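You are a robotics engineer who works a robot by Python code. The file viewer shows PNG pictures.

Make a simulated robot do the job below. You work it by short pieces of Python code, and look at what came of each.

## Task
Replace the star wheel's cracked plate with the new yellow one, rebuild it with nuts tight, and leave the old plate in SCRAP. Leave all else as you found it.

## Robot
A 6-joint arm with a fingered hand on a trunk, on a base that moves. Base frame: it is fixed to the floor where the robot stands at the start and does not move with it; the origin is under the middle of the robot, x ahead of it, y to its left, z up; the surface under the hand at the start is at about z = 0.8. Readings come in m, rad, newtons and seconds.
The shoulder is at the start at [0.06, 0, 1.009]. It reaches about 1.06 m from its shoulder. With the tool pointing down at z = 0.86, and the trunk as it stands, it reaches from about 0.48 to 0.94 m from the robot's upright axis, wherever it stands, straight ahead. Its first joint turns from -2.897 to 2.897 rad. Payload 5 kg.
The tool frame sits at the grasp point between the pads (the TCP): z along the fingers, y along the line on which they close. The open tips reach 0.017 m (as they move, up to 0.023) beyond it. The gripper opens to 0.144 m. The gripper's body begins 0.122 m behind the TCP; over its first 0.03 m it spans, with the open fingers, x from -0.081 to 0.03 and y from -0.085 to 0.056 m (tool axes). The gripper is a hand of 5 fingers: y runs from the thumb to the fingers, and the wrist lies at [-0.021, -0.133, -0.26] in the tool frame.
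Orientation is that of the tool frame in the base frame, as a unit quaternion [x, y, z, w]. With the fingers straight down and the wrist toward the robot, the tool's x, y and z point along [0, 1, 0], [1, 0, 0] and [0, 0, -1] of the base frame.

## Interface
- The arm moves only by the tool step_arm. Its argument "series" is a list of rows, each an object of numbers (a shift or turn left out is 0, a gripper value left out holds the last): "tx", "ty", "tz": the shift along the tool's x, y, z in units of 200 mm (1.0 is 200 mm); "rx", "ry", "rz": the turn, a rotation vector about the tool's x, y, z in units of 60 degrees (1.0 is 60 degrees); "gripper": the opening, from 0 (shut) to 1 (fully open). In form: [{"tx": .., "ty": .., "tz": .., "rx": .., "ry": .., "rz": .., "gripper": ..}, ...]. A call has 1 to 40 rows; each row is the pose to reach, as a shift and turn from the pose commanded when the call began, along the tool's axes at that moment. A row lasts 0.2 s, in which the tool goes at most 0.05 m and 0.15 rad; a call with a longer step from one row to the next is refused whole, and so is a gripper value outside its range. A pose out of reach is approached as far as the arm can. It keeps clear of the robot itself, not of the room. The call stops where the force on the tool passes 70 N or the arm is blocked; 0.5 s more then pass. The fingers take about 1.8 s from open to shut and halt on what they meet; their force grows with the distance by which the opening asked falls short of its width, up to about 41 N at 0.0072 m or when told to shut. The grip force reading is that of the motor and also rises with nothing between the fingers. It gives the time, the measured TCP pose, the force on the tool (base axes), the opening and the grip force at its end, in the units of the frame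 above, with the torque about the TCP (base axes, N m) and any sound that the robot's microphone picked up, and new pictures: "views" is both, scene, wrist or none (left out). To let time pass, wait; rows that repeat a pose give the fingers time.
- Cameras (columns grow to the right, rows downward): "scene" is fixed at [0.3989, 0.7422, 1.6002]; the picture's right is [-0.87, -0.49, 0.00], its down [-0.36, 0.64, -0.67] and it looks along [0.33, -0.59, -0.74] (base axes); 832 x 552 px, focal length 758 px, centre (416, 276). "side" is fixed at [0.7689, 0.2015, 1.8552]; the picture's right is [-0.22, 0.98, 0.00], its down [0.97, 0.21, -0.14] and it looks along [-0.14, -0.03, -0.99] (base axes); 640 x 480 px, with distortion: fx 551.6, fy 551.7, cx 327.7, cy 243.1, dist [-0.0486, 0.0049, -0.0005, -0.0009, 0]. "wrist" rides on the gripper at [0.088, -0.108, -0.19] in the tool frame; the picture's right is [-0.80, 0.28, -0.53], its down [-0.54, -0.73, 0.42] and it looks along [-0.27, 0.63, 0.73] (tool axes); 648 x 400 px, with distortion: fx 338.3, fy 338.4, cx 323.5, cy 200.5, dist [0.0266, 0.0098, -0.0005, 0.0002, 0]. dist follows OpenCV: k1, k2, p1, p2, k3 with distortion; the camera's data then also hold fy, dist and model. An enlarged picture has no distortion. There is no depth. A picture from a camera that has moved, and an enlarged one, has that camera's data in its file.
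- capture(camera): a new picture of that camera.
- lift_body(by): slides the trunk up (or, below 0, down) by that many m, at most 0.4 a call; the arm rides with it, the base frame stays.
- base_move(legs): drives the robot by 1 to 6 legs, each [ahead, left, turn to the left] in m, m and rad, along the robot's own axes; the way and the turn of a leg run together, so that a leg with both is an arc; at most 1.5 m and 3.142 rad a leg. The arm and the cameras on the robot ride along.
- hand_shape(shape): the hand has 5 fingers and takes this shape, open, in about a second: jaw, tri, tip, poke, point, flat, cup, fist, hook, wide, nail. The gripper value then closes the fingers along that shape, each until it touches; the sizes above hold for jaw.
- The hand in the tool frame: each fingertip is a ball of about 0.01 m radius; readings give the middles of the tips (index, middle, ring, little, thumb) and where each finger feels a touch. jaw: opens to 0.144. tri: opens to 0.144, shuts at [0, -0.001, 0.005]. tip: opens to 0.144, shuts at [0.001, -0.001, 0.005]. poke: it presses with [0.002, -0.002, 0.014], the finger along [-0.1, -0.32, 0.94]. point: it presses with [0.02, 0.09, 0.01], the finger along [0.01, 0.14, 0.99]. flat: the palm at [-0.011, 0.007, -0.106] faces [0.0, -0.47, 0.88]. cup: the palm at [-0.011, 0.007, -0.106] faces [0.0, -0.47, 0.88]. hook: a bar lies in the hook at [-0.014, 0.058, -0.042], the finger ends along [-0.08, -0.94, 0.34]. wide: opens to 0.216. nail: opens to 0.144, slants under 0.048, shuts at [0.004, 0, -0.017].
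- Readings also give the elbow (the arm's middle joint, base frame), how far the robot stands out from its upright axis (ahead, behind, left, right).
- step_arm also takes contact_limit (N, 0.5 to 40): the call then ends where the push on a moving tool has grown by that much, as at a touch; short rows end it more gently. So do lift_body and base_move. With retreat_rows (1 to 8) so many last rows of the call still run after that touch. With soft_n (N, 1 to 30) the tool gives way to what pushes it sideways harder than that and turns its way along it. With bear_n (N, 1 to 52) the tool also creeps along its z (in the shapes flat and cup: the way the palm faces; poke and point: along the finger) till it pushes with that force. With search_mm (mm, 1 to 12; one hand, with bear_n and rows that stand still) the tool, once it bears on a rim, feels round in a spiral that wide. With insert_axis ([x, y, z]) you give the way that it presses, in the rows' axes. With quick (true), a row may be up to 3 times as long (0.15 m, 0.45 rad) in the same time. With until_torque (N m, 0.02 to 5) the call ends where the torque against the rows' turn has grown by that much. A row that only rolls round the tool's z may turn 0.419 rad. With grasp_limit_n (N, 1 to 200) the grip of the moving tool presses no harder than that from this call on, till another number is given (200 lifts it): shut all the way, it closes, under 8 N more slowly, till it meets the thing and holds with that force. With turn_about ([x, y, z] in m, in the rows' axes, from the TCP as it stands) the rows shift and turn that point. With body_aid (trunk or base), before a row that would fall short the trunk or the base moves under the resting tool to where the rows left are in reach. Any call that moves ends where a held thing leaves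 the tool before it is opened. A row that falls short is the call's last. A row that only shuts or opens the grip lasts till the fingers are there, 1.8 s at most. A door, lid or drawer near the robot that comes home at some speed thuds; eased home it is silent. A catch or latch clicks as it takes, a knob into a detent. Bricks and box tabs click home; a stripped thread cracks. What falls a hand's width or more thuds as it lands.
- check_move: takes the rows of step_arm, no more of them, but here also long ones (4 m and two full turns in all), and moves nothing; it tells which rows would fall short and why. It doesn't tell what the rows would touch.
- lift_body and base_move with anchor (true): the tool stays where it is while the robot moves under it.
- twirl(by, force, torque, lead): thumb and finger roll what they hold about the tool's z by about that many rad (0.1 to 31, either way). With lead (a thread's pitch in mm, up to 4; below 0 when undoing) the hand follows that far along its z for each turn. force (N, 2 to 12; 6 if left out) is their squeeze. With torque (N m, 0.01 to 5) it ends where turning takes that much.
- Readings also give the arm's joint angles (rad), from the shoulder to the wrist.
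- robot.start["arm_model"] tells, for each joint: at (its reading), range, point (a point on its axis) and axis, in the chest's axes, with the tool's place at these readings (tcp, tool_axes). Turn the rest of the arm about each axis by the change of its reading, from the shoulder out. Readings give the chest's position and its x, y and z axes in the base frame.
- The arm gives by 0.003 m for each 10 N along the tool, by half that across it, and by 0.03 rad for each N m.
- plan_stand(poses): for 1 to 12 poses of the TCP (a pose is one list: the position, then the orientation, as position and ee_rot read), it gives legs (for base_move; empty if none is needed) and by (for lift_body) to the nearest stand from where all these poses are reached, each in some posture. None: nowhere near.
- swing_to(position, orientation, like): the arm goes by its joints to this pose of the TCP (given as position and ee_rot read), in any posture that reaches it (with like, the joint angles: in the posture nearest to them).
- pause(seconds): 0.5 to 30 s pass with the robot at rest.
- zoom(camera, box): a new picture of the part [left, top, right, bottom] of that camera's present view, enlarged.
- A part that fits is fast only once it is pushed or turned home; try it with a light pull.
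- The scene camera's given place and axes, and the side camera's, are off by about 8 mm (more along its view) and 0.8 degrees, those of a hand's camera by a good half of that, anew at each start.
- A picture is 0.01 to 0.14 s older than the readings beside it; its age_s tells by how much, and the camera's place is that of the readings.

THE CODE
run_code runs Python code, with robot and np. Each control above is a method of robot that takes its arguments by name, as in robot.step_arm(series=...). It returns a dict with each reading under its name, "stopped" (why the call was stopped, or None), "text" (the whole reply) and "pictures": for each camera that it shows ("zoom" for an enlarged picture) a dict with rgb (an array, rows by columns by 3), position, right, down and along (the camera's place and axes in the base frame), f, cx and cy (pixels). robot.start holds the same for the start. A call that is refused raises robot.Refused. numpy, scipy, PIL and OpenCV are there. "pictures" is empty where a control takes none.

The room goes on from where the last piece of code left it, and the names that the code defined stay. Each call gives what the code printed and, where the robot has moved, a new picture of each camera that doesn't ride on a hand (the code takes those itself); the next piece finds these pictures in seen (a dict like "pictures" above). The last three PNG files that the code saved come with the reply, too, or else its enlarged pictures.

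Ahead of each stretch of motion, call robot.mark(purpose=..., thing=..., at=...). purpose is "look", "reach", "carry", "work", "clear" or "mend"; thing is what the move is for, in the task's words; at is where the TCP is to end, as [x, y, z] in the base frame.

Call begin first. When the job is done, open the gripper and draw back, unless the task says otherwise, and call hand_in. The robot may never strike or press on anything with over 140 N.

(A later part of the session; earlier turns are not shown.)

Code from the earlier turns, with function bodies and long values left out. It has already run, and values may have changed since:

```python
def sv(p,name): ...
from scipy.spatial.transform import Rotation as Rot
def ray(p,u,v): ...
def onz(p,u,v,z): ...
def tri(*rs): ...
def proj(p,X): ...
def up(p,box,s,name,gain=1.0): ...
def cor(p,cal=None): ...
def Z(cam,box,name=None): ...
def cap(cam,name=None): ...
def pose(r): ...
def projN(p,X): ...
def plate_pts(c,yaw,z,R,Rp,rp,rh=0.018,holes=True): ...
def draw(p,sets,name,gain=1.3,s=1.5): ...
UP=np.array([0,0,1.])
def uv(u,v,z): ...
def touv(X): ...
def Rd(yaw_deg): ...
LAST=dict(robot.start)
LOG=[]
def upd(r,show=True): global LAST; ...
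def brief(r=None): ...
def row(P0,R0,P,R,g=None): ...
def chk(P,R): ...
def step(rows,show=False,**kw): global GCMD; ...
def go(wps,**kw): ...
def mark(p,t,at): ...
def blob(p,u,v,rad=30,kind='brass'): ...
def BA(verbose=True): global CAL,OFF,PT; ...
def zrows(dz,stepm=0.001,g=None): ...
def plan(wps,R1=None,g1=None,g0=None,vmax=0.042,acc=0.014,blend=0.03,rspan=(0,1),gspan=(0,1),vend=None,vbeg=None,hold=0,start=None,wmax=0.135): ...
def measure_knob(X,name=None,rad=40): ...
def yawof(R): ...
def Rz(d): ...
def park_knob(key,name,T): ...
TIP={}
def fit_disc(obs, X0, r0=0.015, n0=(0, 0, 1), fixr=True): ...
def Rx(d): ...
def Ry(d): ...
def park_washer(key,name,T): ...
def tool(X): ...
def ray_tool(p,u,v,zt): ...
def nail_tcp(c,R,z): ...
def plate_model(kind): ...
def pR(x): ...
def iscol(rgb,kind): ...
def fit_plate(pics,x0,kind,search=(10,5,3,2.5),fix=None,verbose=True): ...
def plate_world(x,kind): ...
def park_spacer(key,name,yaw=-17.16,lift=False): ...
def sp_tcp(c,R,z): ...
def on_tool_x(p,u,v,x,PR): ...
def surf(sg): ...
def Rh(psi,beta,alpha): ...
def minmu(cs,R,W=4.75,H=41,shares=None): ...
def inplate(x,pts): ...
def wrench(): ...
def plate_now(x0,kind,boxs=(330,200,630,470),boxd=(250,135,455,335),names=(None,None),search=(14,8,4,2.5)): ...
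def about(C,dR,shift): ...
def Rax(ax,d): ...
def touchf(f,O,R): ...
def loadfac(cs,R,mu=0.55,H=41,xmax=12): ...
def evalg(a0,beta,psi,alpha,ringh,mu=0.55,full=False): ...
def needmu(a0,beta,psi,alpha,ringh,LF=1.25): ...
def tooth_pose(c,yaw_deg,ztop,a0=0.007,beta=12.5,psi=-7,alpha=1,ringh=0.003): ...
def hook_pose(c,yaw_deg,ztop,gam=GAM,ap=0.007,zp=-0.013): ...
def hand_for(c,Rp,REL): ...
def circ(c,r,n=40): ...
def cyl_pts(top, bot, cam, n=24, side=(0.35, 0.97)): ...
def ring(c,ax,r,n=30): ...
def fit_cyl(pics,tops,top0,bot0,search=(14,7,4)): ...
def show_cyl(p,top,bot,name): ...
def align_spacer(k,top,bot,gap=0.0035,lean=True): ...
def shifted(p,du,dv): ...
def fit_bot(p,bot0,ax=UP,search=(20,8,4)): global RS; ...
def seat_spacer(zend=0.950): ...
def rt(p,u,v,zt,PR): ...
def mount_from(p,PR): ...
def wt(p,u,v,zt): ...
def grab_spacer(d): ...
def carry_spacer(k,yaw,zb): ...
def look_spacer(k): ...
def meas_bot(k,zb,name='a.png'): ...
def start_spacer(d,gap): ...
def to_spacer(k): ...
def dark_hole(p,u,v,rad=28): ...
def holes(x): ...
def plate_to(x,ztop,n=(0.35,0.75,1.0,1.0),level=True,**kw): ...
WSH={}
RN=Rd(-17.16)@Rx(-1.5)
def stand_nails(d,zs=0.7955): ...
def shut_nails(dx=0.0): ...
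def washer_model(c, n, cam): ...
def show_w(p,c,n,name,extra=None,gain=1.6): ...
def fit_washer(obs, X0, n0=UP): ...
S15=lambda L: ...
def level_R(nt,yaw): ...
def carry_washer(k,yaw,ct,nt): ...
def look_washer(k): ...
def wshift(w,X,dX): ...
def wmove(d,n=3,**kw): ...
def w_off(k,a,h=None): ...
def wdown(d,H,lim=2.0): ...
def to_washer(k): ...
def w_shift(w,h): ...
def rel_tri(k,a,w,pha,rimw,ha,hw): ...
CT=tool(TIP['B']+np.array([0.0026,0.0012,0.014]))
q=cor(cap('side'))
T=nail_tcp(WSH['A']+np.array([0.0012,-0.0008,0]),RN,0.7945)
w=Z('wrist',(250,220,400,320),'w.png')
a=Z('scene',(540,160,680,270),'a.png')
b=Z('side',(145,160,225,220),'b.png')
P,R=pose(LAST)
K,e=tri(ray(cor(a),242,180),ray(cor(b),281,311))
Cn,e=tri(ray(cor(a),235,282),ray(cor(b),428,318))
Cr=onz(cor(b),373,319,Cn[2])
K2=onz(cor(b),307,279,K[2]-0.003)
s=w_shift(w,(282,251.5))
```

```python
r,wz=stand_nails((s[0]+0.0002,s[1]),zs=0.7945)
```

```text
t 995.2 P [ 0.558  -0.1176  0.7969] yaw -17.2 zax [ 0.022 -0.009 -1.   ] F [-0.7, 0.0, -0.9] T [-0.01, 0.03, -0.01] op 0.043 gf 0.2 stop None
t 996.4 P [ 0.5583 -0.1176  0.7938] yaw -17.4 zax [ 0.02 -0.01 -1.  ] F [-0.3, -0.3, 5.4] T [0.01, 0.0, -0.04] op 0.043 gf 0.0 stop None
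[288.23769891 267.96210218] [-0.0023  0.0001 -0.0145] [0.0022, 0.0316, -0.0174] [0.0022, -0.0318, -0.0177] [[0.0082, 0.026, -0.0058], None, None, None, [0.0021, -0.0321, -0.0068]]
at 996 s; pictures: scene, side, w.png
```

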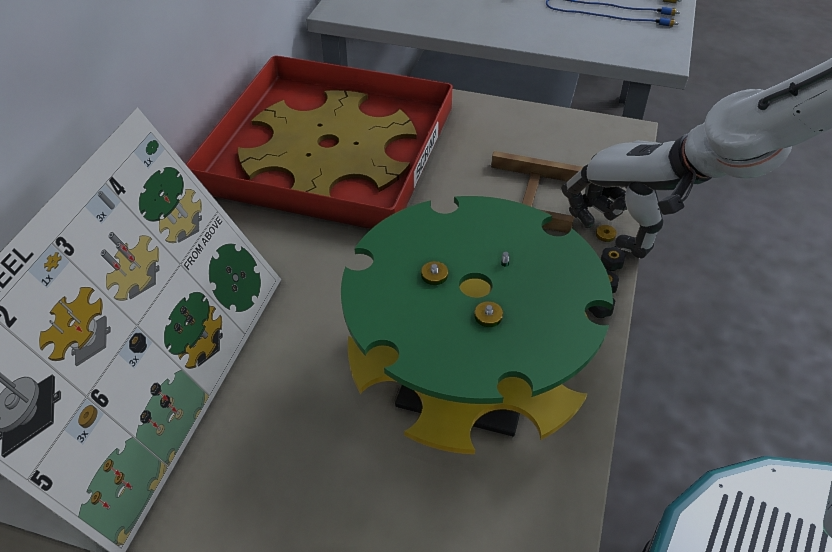

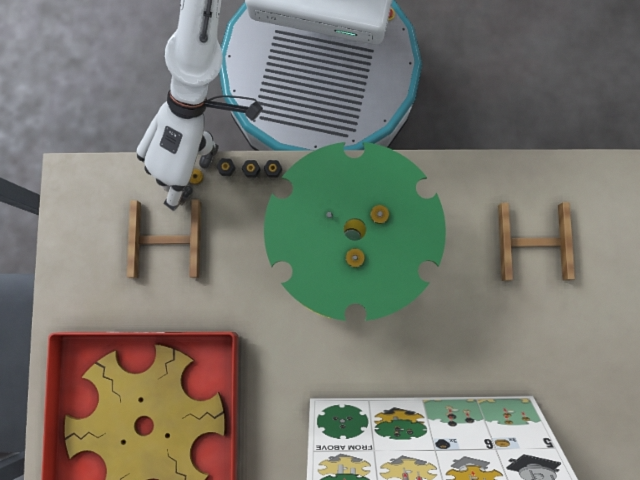

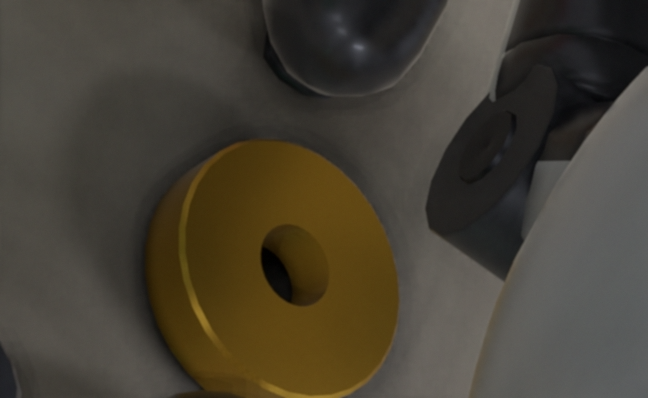

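```python
mark('reach','washer',pose(LAST)[0])
r=shut_nails(0.0003)
if r['grip_force']>2.5 and r['opening']>0.015:
    P,R=pose(LAST);mark('carry','washer',P+UP*0.014)
    r=step(zrows(0.014,0.007));print(r['fingertips'][0],r['fingertips'][4],r.get('touch'))
a,b,w=look_washer('A')
```

```text
t 998.5 P [ 0.5583 -0.1171  0.7939] yaw -17.2 zax [ 0.022 -0.009 -1.   ] F [-0.3, 0.4, 1.7] T [0.02, -0.02, 0.01] op 0.0232 gf 4.4 stop None
[0.0042, 0.0205, -0.0162] [0.0027, -0.0238, -0.0181] [[0.0018, 0.0137, -0.0085], None, None, None, [-0.0006, -0.0161, -0.0145]]
t 1000.0 P [ 0.5582 -0.1158  0.802 ] yaw -17.0 zax [ 0.032 -0.009 -0.999] F [0.6, 0.9, 0.2] T [0.01, 0.01, -0.03] op 0.0206 gf 3.0 stop None
[0.0042, 0.0205, -0.0162] [0.003, -0.0236, -0.0174] [[-0.0016, 0.0127, -0.0076], None, None, None, [0.0, -0.016, -0.007]]
at 1000 s; pictures: scene, side, a.png, b.png, w.png
```

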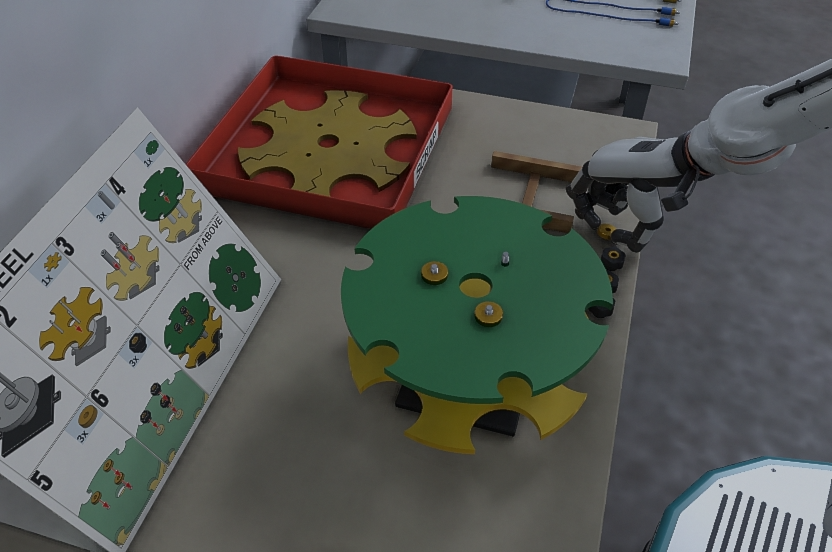

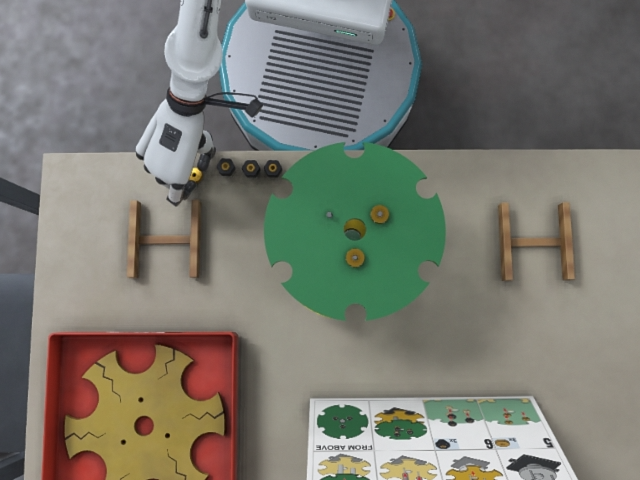

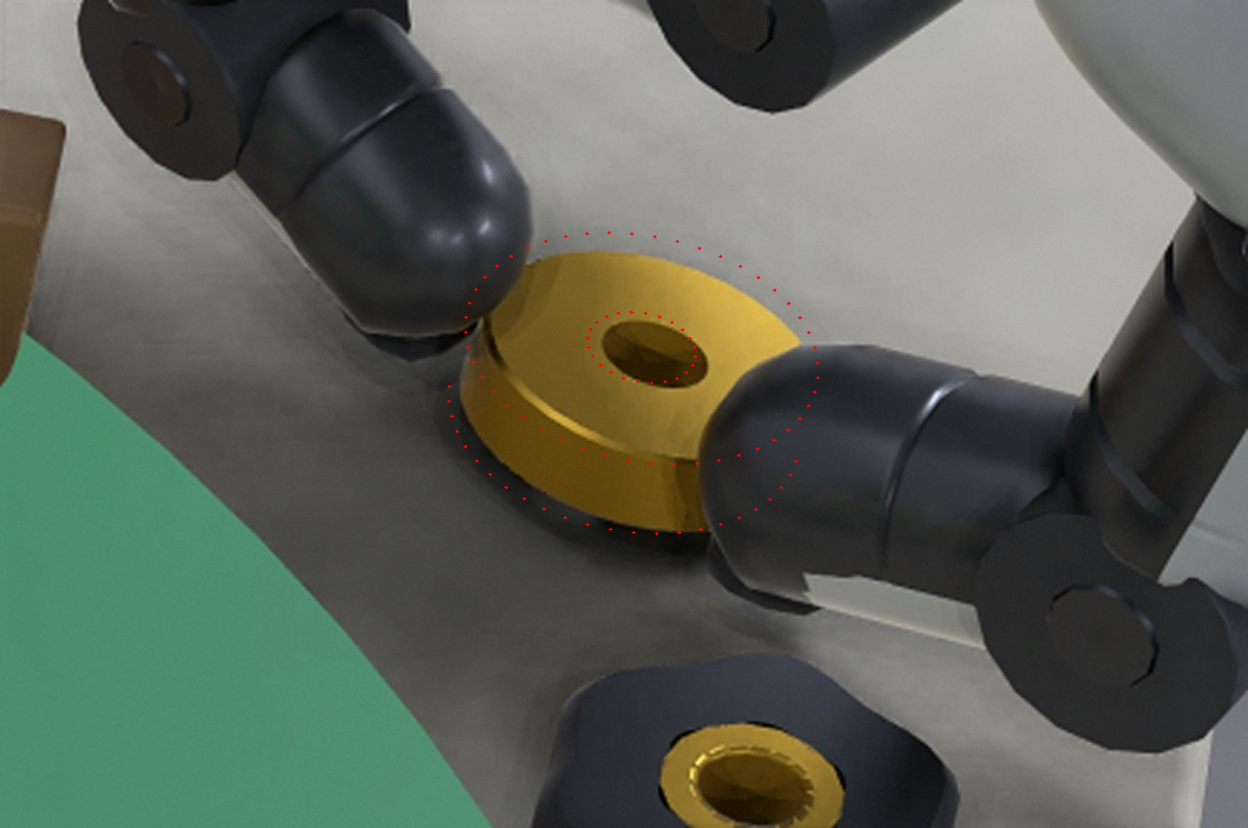

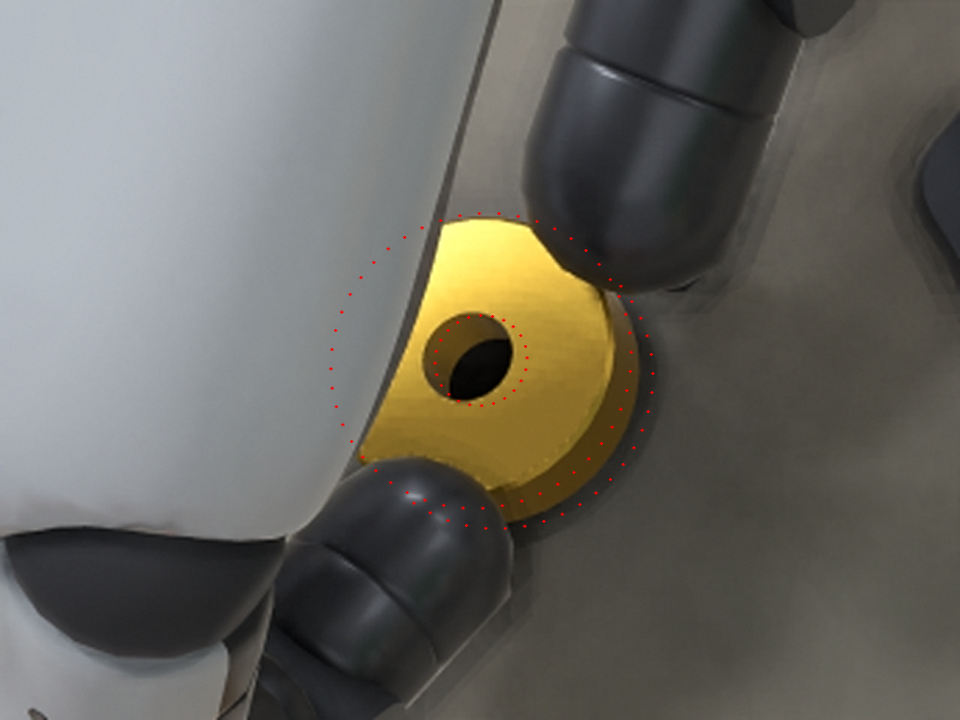

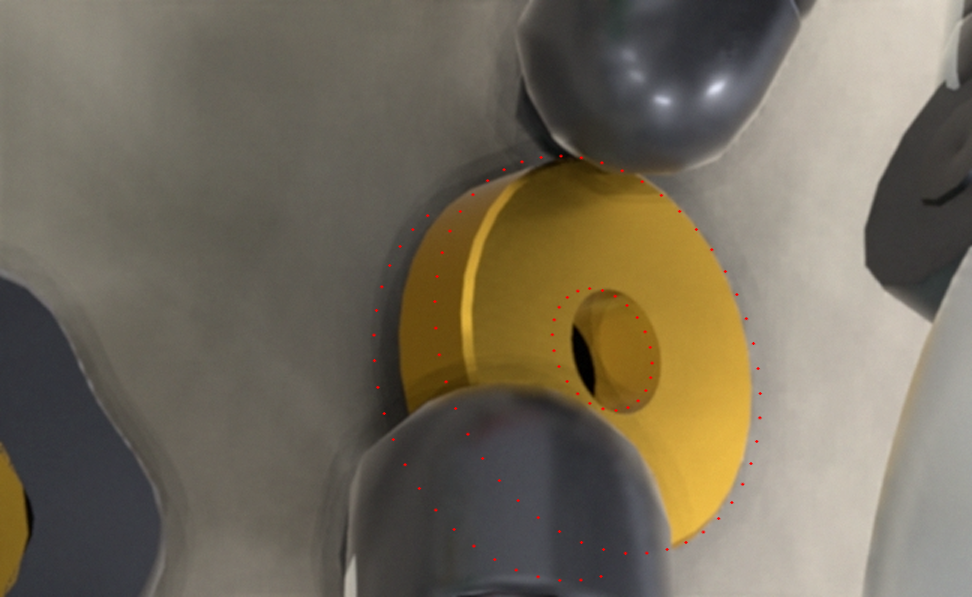

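```python
print(LAST['text'])
for L in LOG[-6:]: print(L['clock'],L['position'],L['joint angles'] if 'joint angles' in L else [L[k] for k in L if 'joint' in k])
P,R=pose(LAST)
obs=[(a,[(S15([(535,262),(590,251),(650,256),(720,281),(770,315),(797,343),(500,366),(545,408),(605,443),(665,458)]),0.0146,0),(S15([(602,342),(615,324),(640,320),(685,338),(707,368),(697,384),(668,387),(622,370)]),0.0046,0),(S15([(460,395),(485,445),(560,497),(660,529)]),0.015,0.0073)],False),
 (b,[(S15([(442,223),(485,218),(528,226),(612,335),(605,395),(565,458),(520,483)]),0.0147,0),(S15([(423,360),(440,323),(472,312),(503,325),(513,352),(498,387),(463,401),(433,388)]),0.0046,0),(S15([(639,365),(622,438),(580,490),(530,518)]),0.015,0.0073)],False),
 (w,[(S15([(508,188),(478,240),(467,305),(468,360),(665,198),(712,255),(742,325),(752,395),(742,468),(705,525)]),0.0147,0),(S15([(573,330),(585,298),(606,289),(640,306),(660,360),(650,402),(625,413),(590,388)]),0.0046,0),(S15([(399,340),(412,260),(445,208),(406,400)]),0.015,0.0073)],True)]
c,n=fit_washer(obs,P+R@CT)
print('lowest',c[2]-0.008*n[2]-0.015*np.hypot(n[0],n[1]))
```

```text
clock: 1000.0
position: [0.5582, -0.1158, 0.802]
ee_rot: [0.804, 0.595, 0.01, 0.013]
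ft_force: [0.6, 0.9, 0.2]
wrist_torque: [0.01, 0.01, -0.03]
opening: 0.0206
grip_force: 3.0
shape: nail
fingertips: [[0.0042, 0.0205, -0.0162], [-0.012, -0.005, -0.0762], [-0.0364, -0.009, -0.0868], [-0.0523, -0.0098, -0.095], [0.003, -0.0236, -0.0174]]
touch: [[-0.0016, 0.0127, -0.0076], -, -, -, [0.0, -0.016, -0.007]]
joint angles: [0.262, 0.126, 0.0, 2.347, -2.047, 0.028, 2.061]
elbow: [0.1415, -0.0212, 1.3552]
out of reach, approached as far as the arm can: row 2 (row 2: the arm can't take that pose from this posture; short by 0.006 m and 0.0 rad)
joints allow a turn about the tool's z of: [3.665, -3.84]
trunk travel left (down, up): [-0.418, 0.172]
robot x, y, heading: [-0.0038, 0.0039, 0.002]
stands out: [0.637, 0.319, 0.319, 0.319]
chest position: [0.0, 0.0007, 1.0076]
chest axes: [[1.0, 0.0, -0.0007], [0.0, 1.0, -0.0001], [0.0007, 0.0001, 1.0]]
988.8 [0.5905, 0.248, 0.9653] [-0.475, 0.038, 0.0, 1.974, -0.543, 0.569, 0.389]
992.8 [0.5578, -0.1182, 0.8233] [0.267, 0.08, 0.0, 2.328, -0.3, 0.072, 0.284]
995.2 [0.558, -0.1176, 0.7969] [0.264, 0.138, 0.0, 2.342, -1.937, 0.031, 1.951]
996.4 [0.5583, -0.1176, 0.7938] [0.262, 0.148, 0.0, 2.34, -2.037, 0.037, 2.051]
998.5 [0.5583, -0.1171, 0.7939] [0.26, 0.145, 0.0, 2.342, -2.135, 0.038, 2.147]
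1000.0 [0.5582, -0.1158, 0.802] [0.262, 0.126, 0.0, 2.347, -2.047, 0.028, 2.061]
c [ 0.5535 -0.1204  0.8143] n [-0.059 -0.152  0.987] res 0.17 off [-5.5 12.9] tool [-0.0058 -0.0027 -0.0124] tilt in tool [-9.3  1.2]
lowest 0.8039958626795932
at 1000 s; pictures: none, as the robot has not moved
```

```python
CT,NT=tool(c),R.T@n
R1=level_R(NT,-17.16);wv=Rot.from_matrix(R1@R.T).as_rotvec()
rows=[]
for f,z in ((0.2,0.001),(0.45,0.003),(0.7,0.006),(0.9,0.010),(1.0,0.016)):
    dR=Rot.from_rotvec(wv*f).as_matrix();rows.append(row(P,R,c+UP*z+dR@(P-c),dR@R))
t=robot.check_move(series=rows)['text'];print(t)
if t.startswith('every'):
    mark('carry','washer',P+UP*0.016)
    r=step(rows);print(r['text'].split('joint angles')[1][:200]);print(r['fingertips'][0],r['fingertips'][4],r.get('touch'))
    a,b,w=look_washer('A')
```

```text
every row is in reach
fingertips at the last pose, as now bent (base frame): [[0.579, -0.118, 0.831], [0.552, -0.116, 0.893], [0.541, -0.135, 0.907], [0.536, -0.149, 0.918], [0.536, -0.105, 0.832]]
t 1001.5 P [ 0.5581 -0.1189  0.8161] yaw -17.2 zax [-0.029 -0.155 -0.987] F [0.6, 0.4, -1.2] T [-0.02, -0.02, 0.0] op 0.0194 gf 4.7 stop None
: [0.155, 0.103, 0.0, 2.318, -1.316, 0.262, 1.197]
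elbow: [0.1344, -0.0124, 1.3575]
joints allow a turn about the tool's z of: [3.491, 0.0]
trunk travel left (down, up): [-0.418, 0.172]
robot x, y, he
[0.0037, 0.0201, -0.0152] [0.0039, -0.023, -0.0165] [[-0.0024, 0.0124, -0.0068], None, None, None, [-0.0006, -0.0157, -0.0072]]
at 1001 s; pictures: scene, side, a.png, b.png, w.png
```

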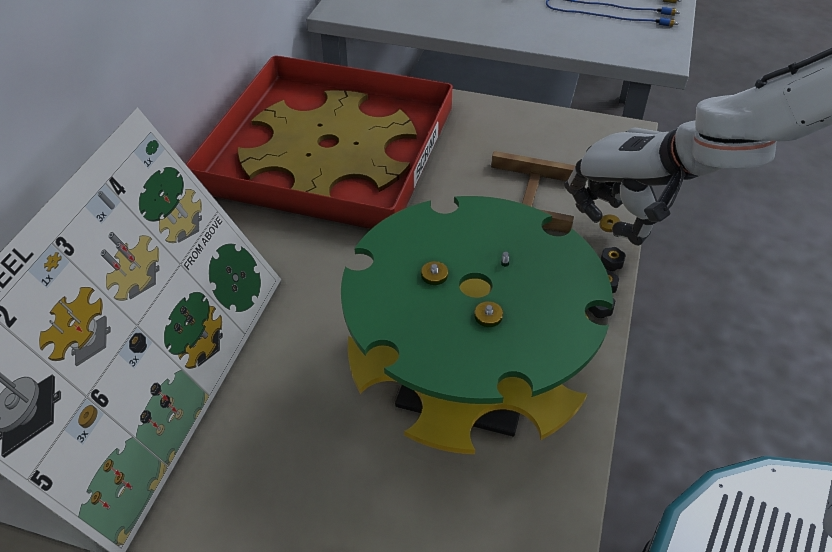

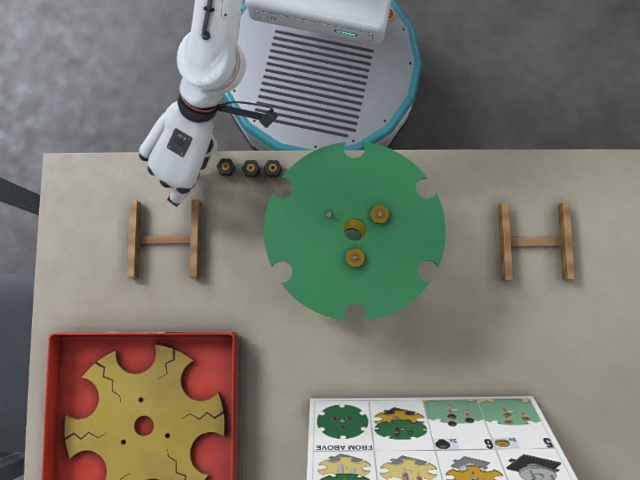

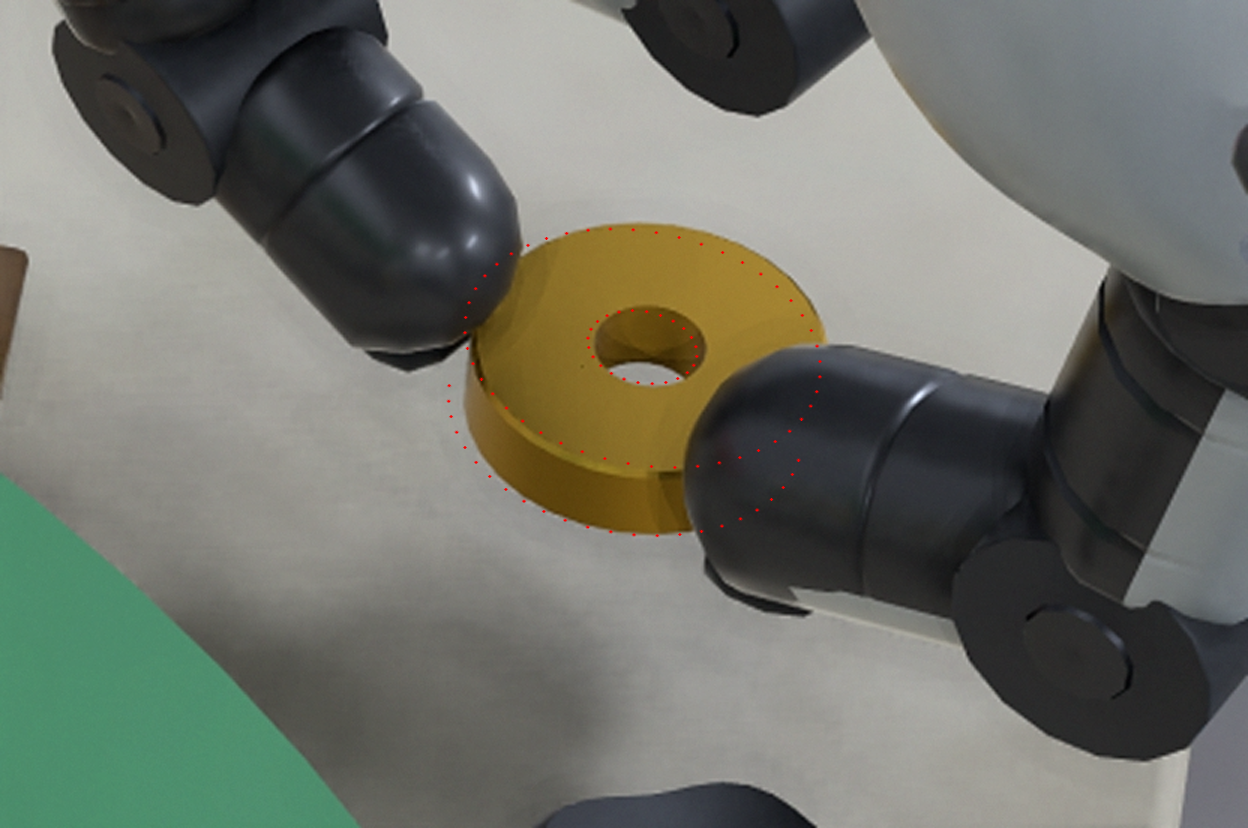

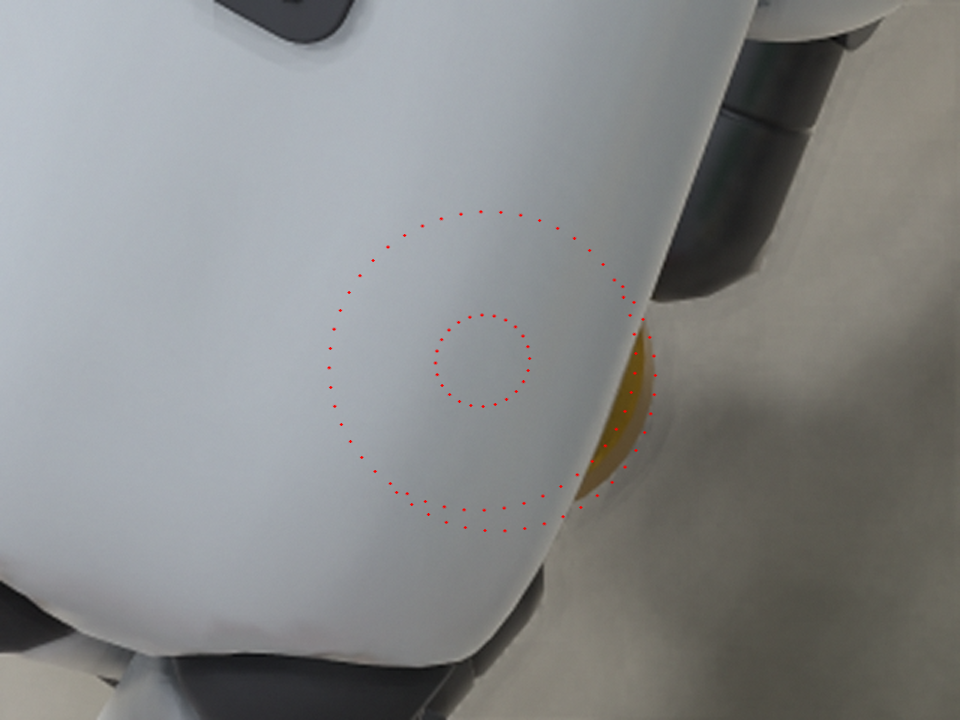

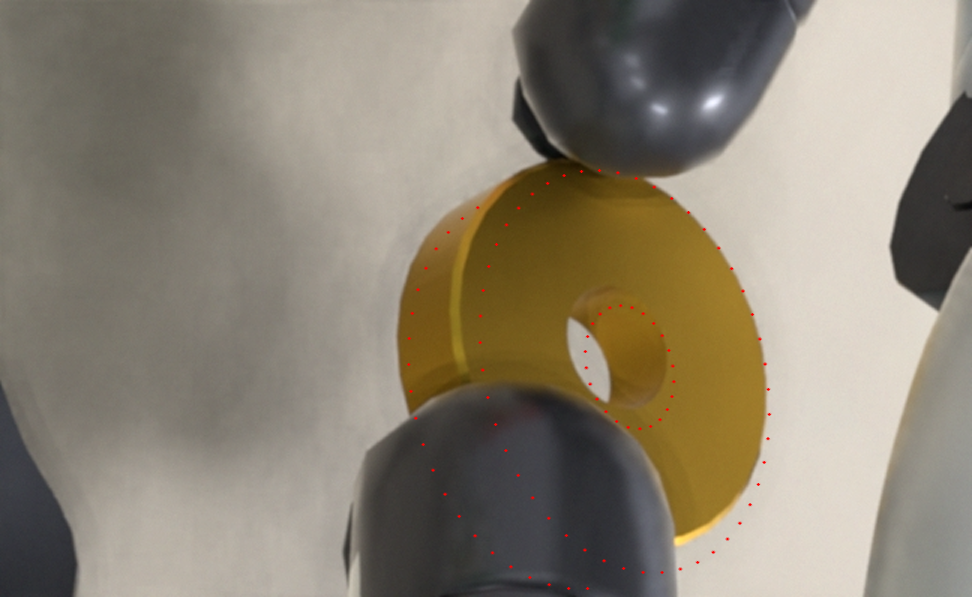

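```python
P,R=pose(LAST)
obs=[(a,[(S15([(525,253),(580,229),(640,223),(700,232),(770,265),(812,305),(825,338),(490,385),(530,432),(590,464),(650,474)]),0.0146,0),(S15([(595,345),(612,315),(648,306),(690,319),(706,348),(692,376),(655,386),(610,372)]),0.0046,0),(S15([(465,400),(485,462),(560,517),(650,535)]),0.015,0.0073)],False),
 (b,[(S15([(643,350),(636,405),(600,462)]),0.0147,0),(S15([(653,375),(640,430),(605,478)]),0.015,0.0073)],False),
 (w,[(S15([(500,188),(468,238),(456,300),(461,360),(670,196),(725,255),(758,325),(767,395),(752,470),(715,522)]),0.0147,0),(S15([(567,330),(580,298),(608,286),(645,303),(667,355),(657,395),(630,408),(592,392)]),0.0046,0),(S15([(398,335),(410,260),(445,215),(406,395)]),0.015,0.0073)],True)]
c,n=fit_washer(obs,P+R@CT)
NT=R.T@n;CT=(tool(c)+CT)/2;print(CT)
def carry_washer(k,yaw,ct,nt):
    P,R=pose(LAST);R1=level_R(nt,yaw);T=TIP[k]+UP*0.016-R1@ct;v0=touv(P)[1]
    mark('carry','washer',np.r_[T[:2],0.967])
    return go([np.r_[P[:2],1.02],np.r_[T[:2],1.022],T],R1=R1,vmax=0.042,acc=0.011,blend=[0.075,0.022],rspan=(0.25,0.8),vbeg=(0.008,0.008),vend=(0.012,0.006),hold=1)
r=carry_washer('A',-17.16,CT,NT);print(r['fingertips'][0],r['fingertips'][4],r.get('touch'))
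a,b,w=look_washer('A');d=w_off('A',a)
```

```text
c [ 0.5534 -0.1209  0.8301] n [0.05  0.104 0.993] res 0.13 off [ 9.2 16.9] tool [-0.0055 -0.0037 -0.0134] tilt in tool [-2.5  2. ]
[-0.00565 -0.0032  -0.0129 ]
t 1005.5 P [0.6113 0.169  0.9882] yaw -17.2 zax [ 0.014 -0.056 -0.998] F [-0.2, -0.2, -1.3] T [0.02, 0.01, 0.01] op 0.0201 gf 4.6 stop None
[0.0038, 0.0193, -0.0162] [0.004, -0.0249, -0.0177] [[-0.0021, 0.0117, -0.0075], None, None, None, [-0.0002, -0.0168, -0.0071]]
by hand [ 0.5  2.7 13.7] scene [ 0.1  1.6 13.7] h [647. 317.]
at 1005 s; pictures: scene, side, a.png, b.png, w.png
```

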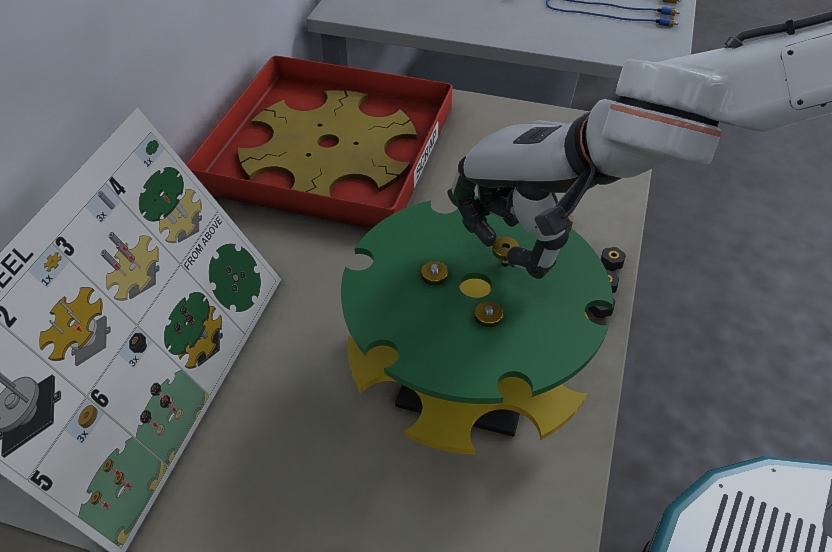

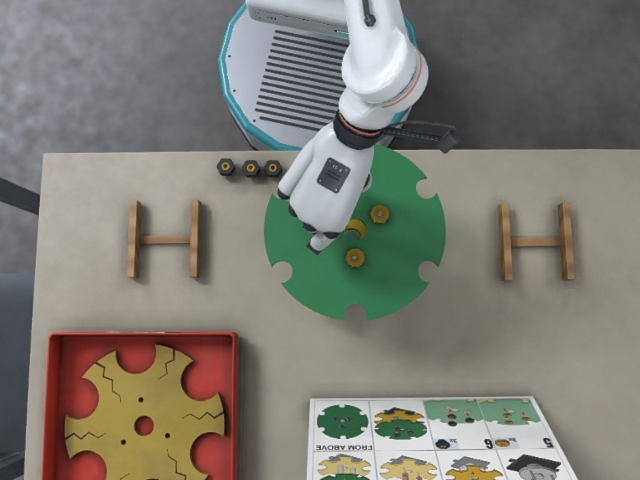

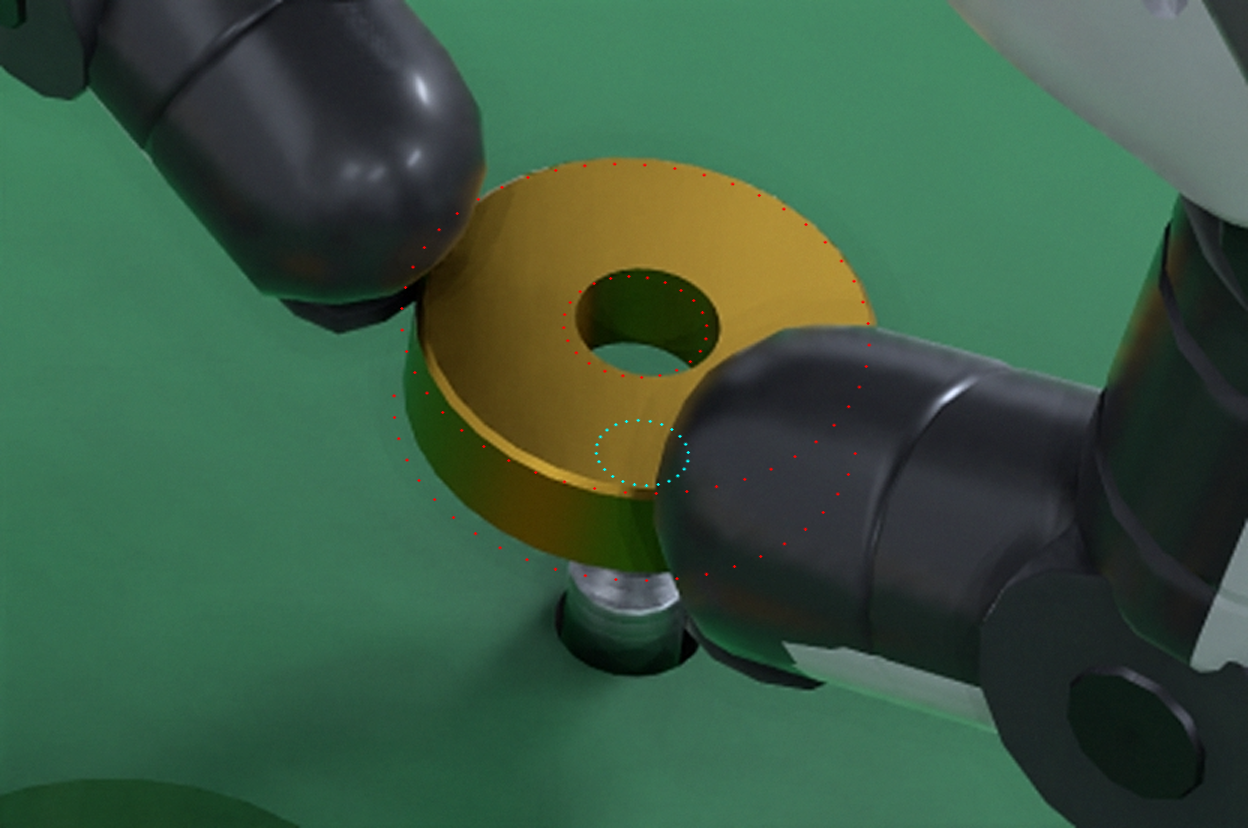

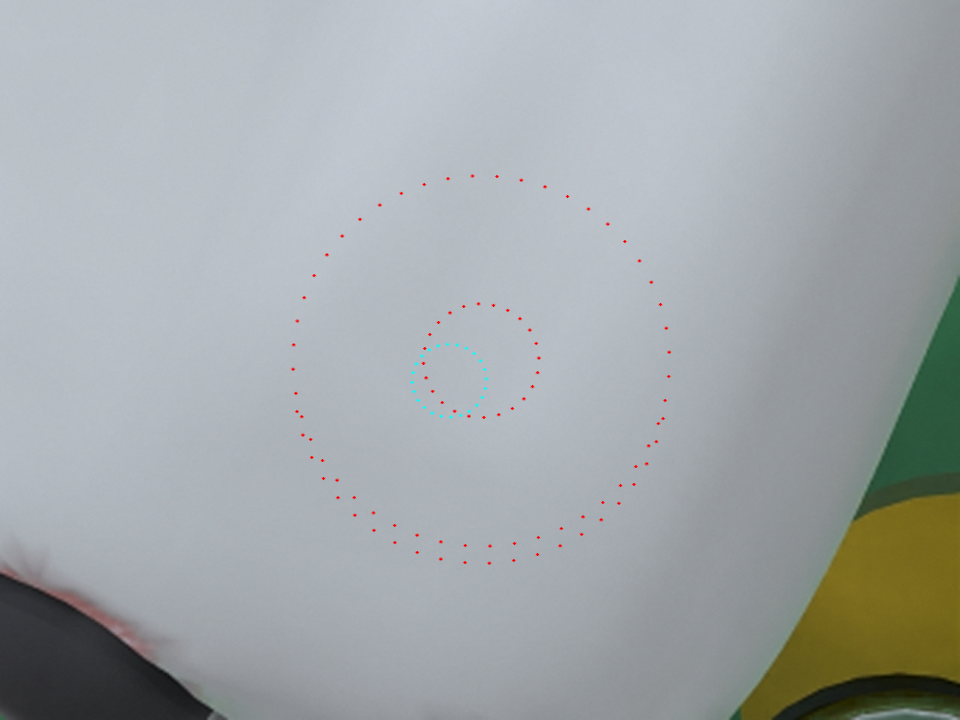

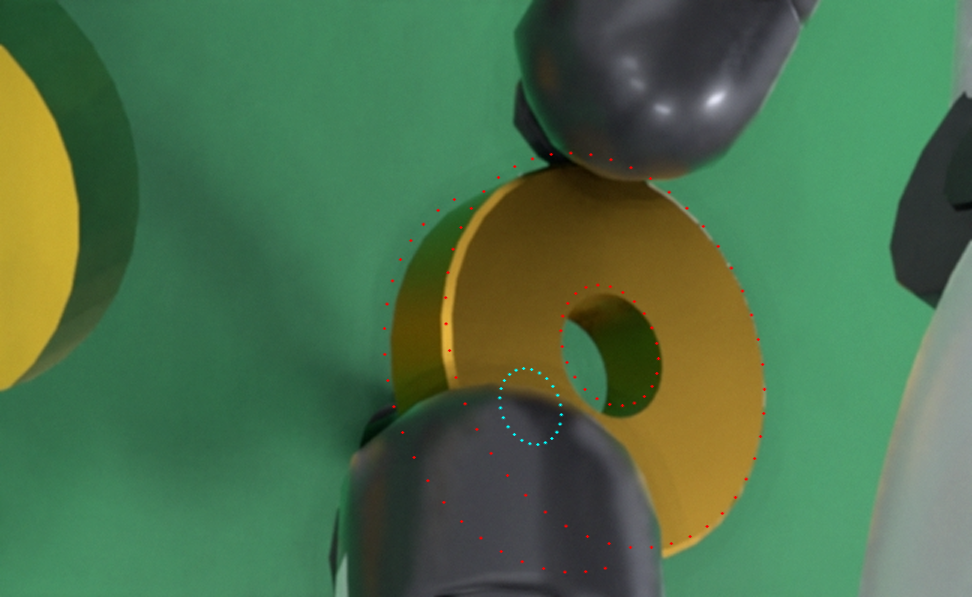

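```python
P,R=pose(LAST)
X=rel_tri('A',a,w,(627.5,623),[(360,447),(366,425),(380,410),(395,406)],(647.5,322),(612,355))
mark('carry','washer',np.r_[P[:2]+[0,-0.0018],0.967])
r=wmove([0.0,-0.0018,-0.0035])
a,b,w=look_washer('A');d=w_off('A',a)
```

```text
plate hole [ -0.5   0.1 -15.7] shift [-3.8  3.5] res [-0.06  0.05  0.06 -0.07] tri [-0.3  2.9 14.8] [0.0001 0.0001]
t 1006.3 P [0.6107 0.1676 0.9861] yaw -17.1 zax [ 0.016 -0.058 -0.998] F [0.5, 0.5, 0.0] T [-0.01, 0.0, 0.0] op 0.0201 gf 5.5 stop None
by hand [-0.1  1.4 11.6] scene [-0.2  1.  11.6] h [638. 324.]
at 1006 s; pictures: scene, side, a.png, b.png, w.png
```

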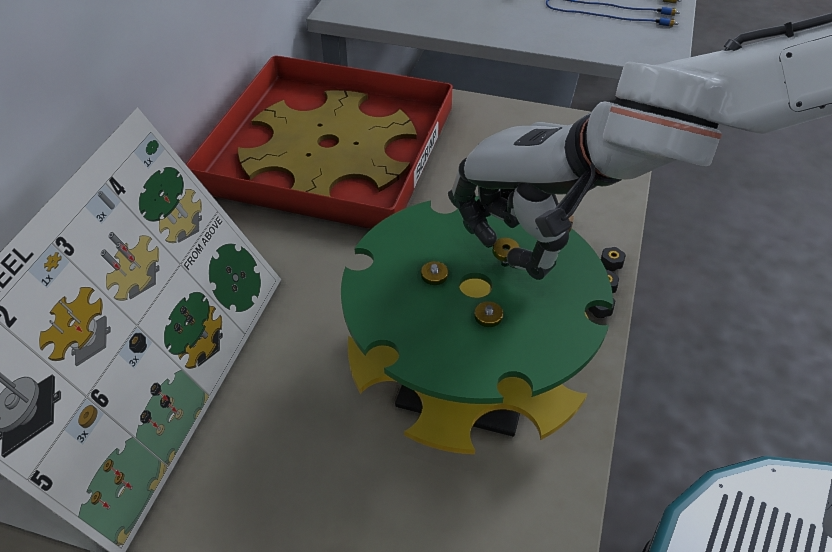

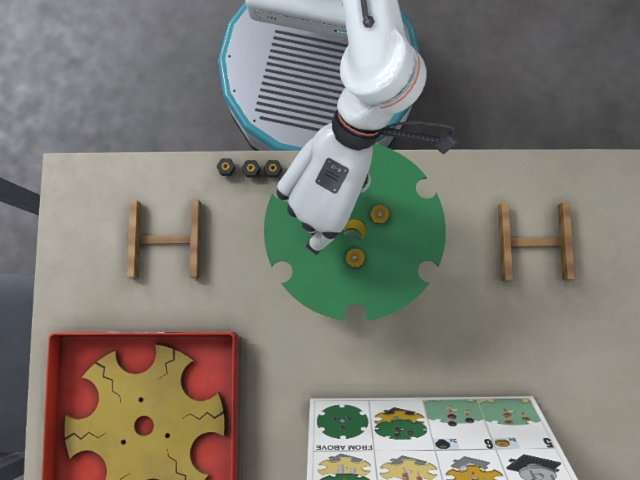

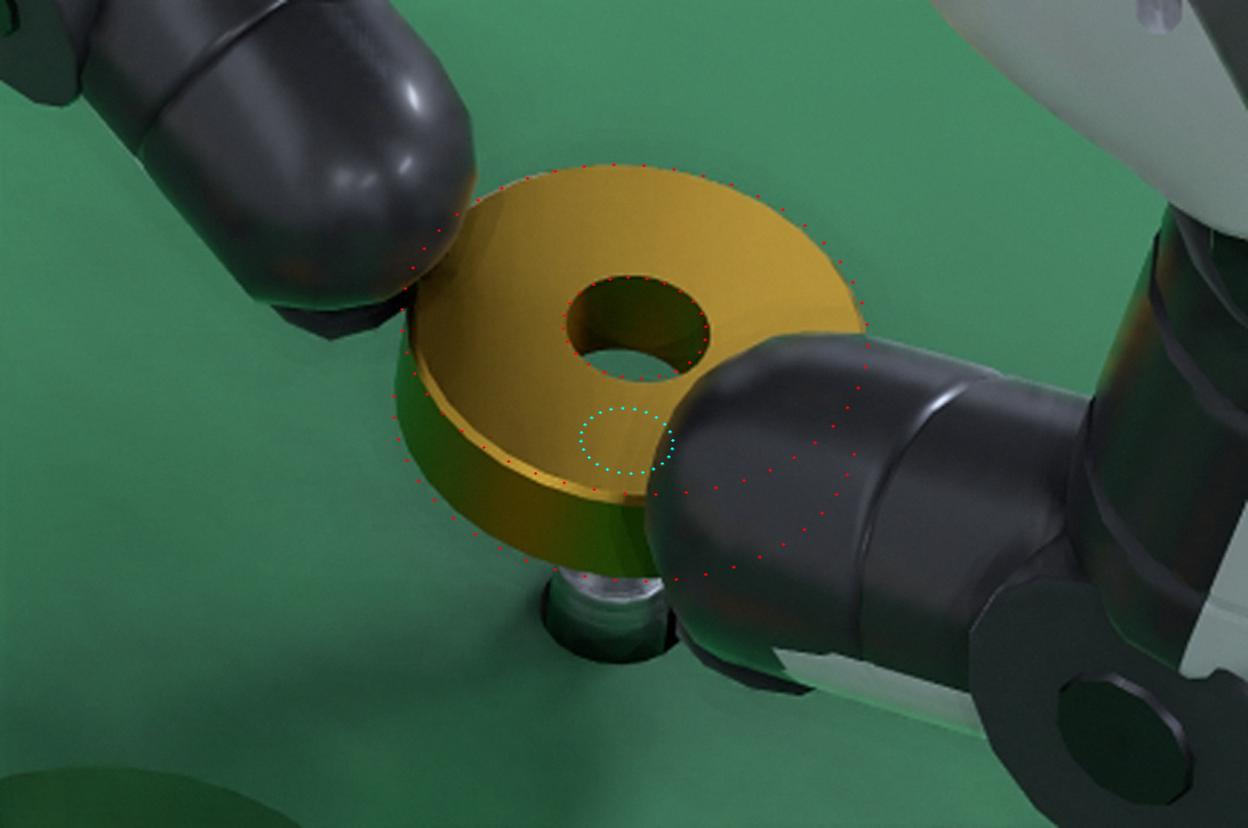

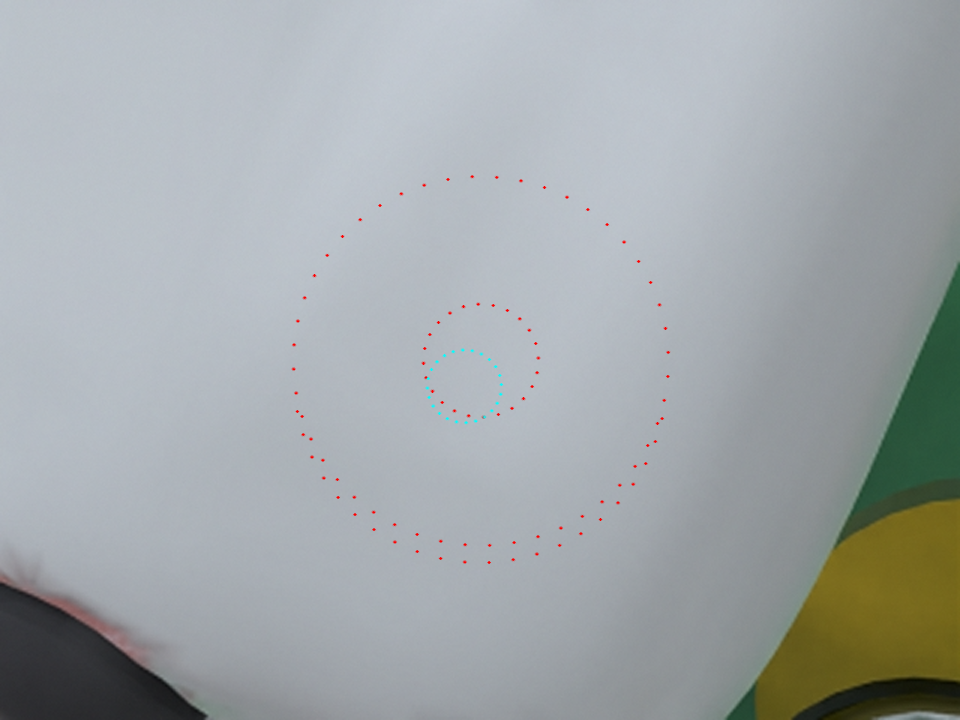

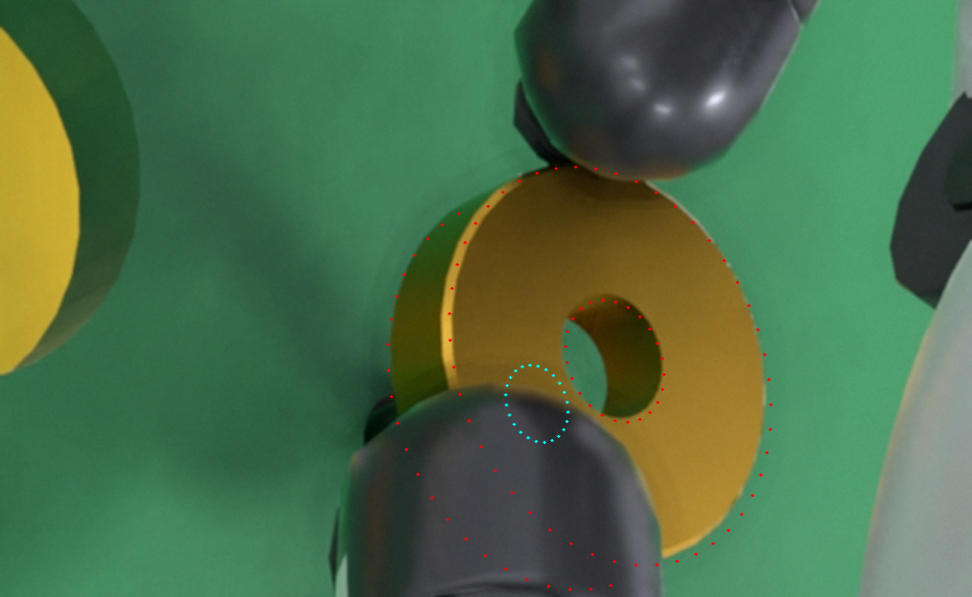

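```python
r=wdown((0.0002,-0.0009),0.0115+0.0068)
a,b,w=look_washer('A');sv(a,'b.png')
```

```text
t 1009.7 P [0.6109 0.1668 0.9688] yaw -17.2 zax [ 0.016 -0.055 -0.998] F [-1.3, 1.1, -0.5] T [-0.01, -0.01, 0.01] op 0.019 gf 4.9 stop stopped in row 13: the force on the tool changed by as much as was asked; the commanded pose now lies on the row's line, as far along as the tool got
[0.0038, 0.0193, -0.0162] [0.0029, -0.0238, -0.0173] [[-0.0004, 0.0118, -0.0079], None, None, None, [0.0003, -0.0169, -0.0072]]
at 1010 s; pictures: scene, side, a.png, w.png, b.png
```

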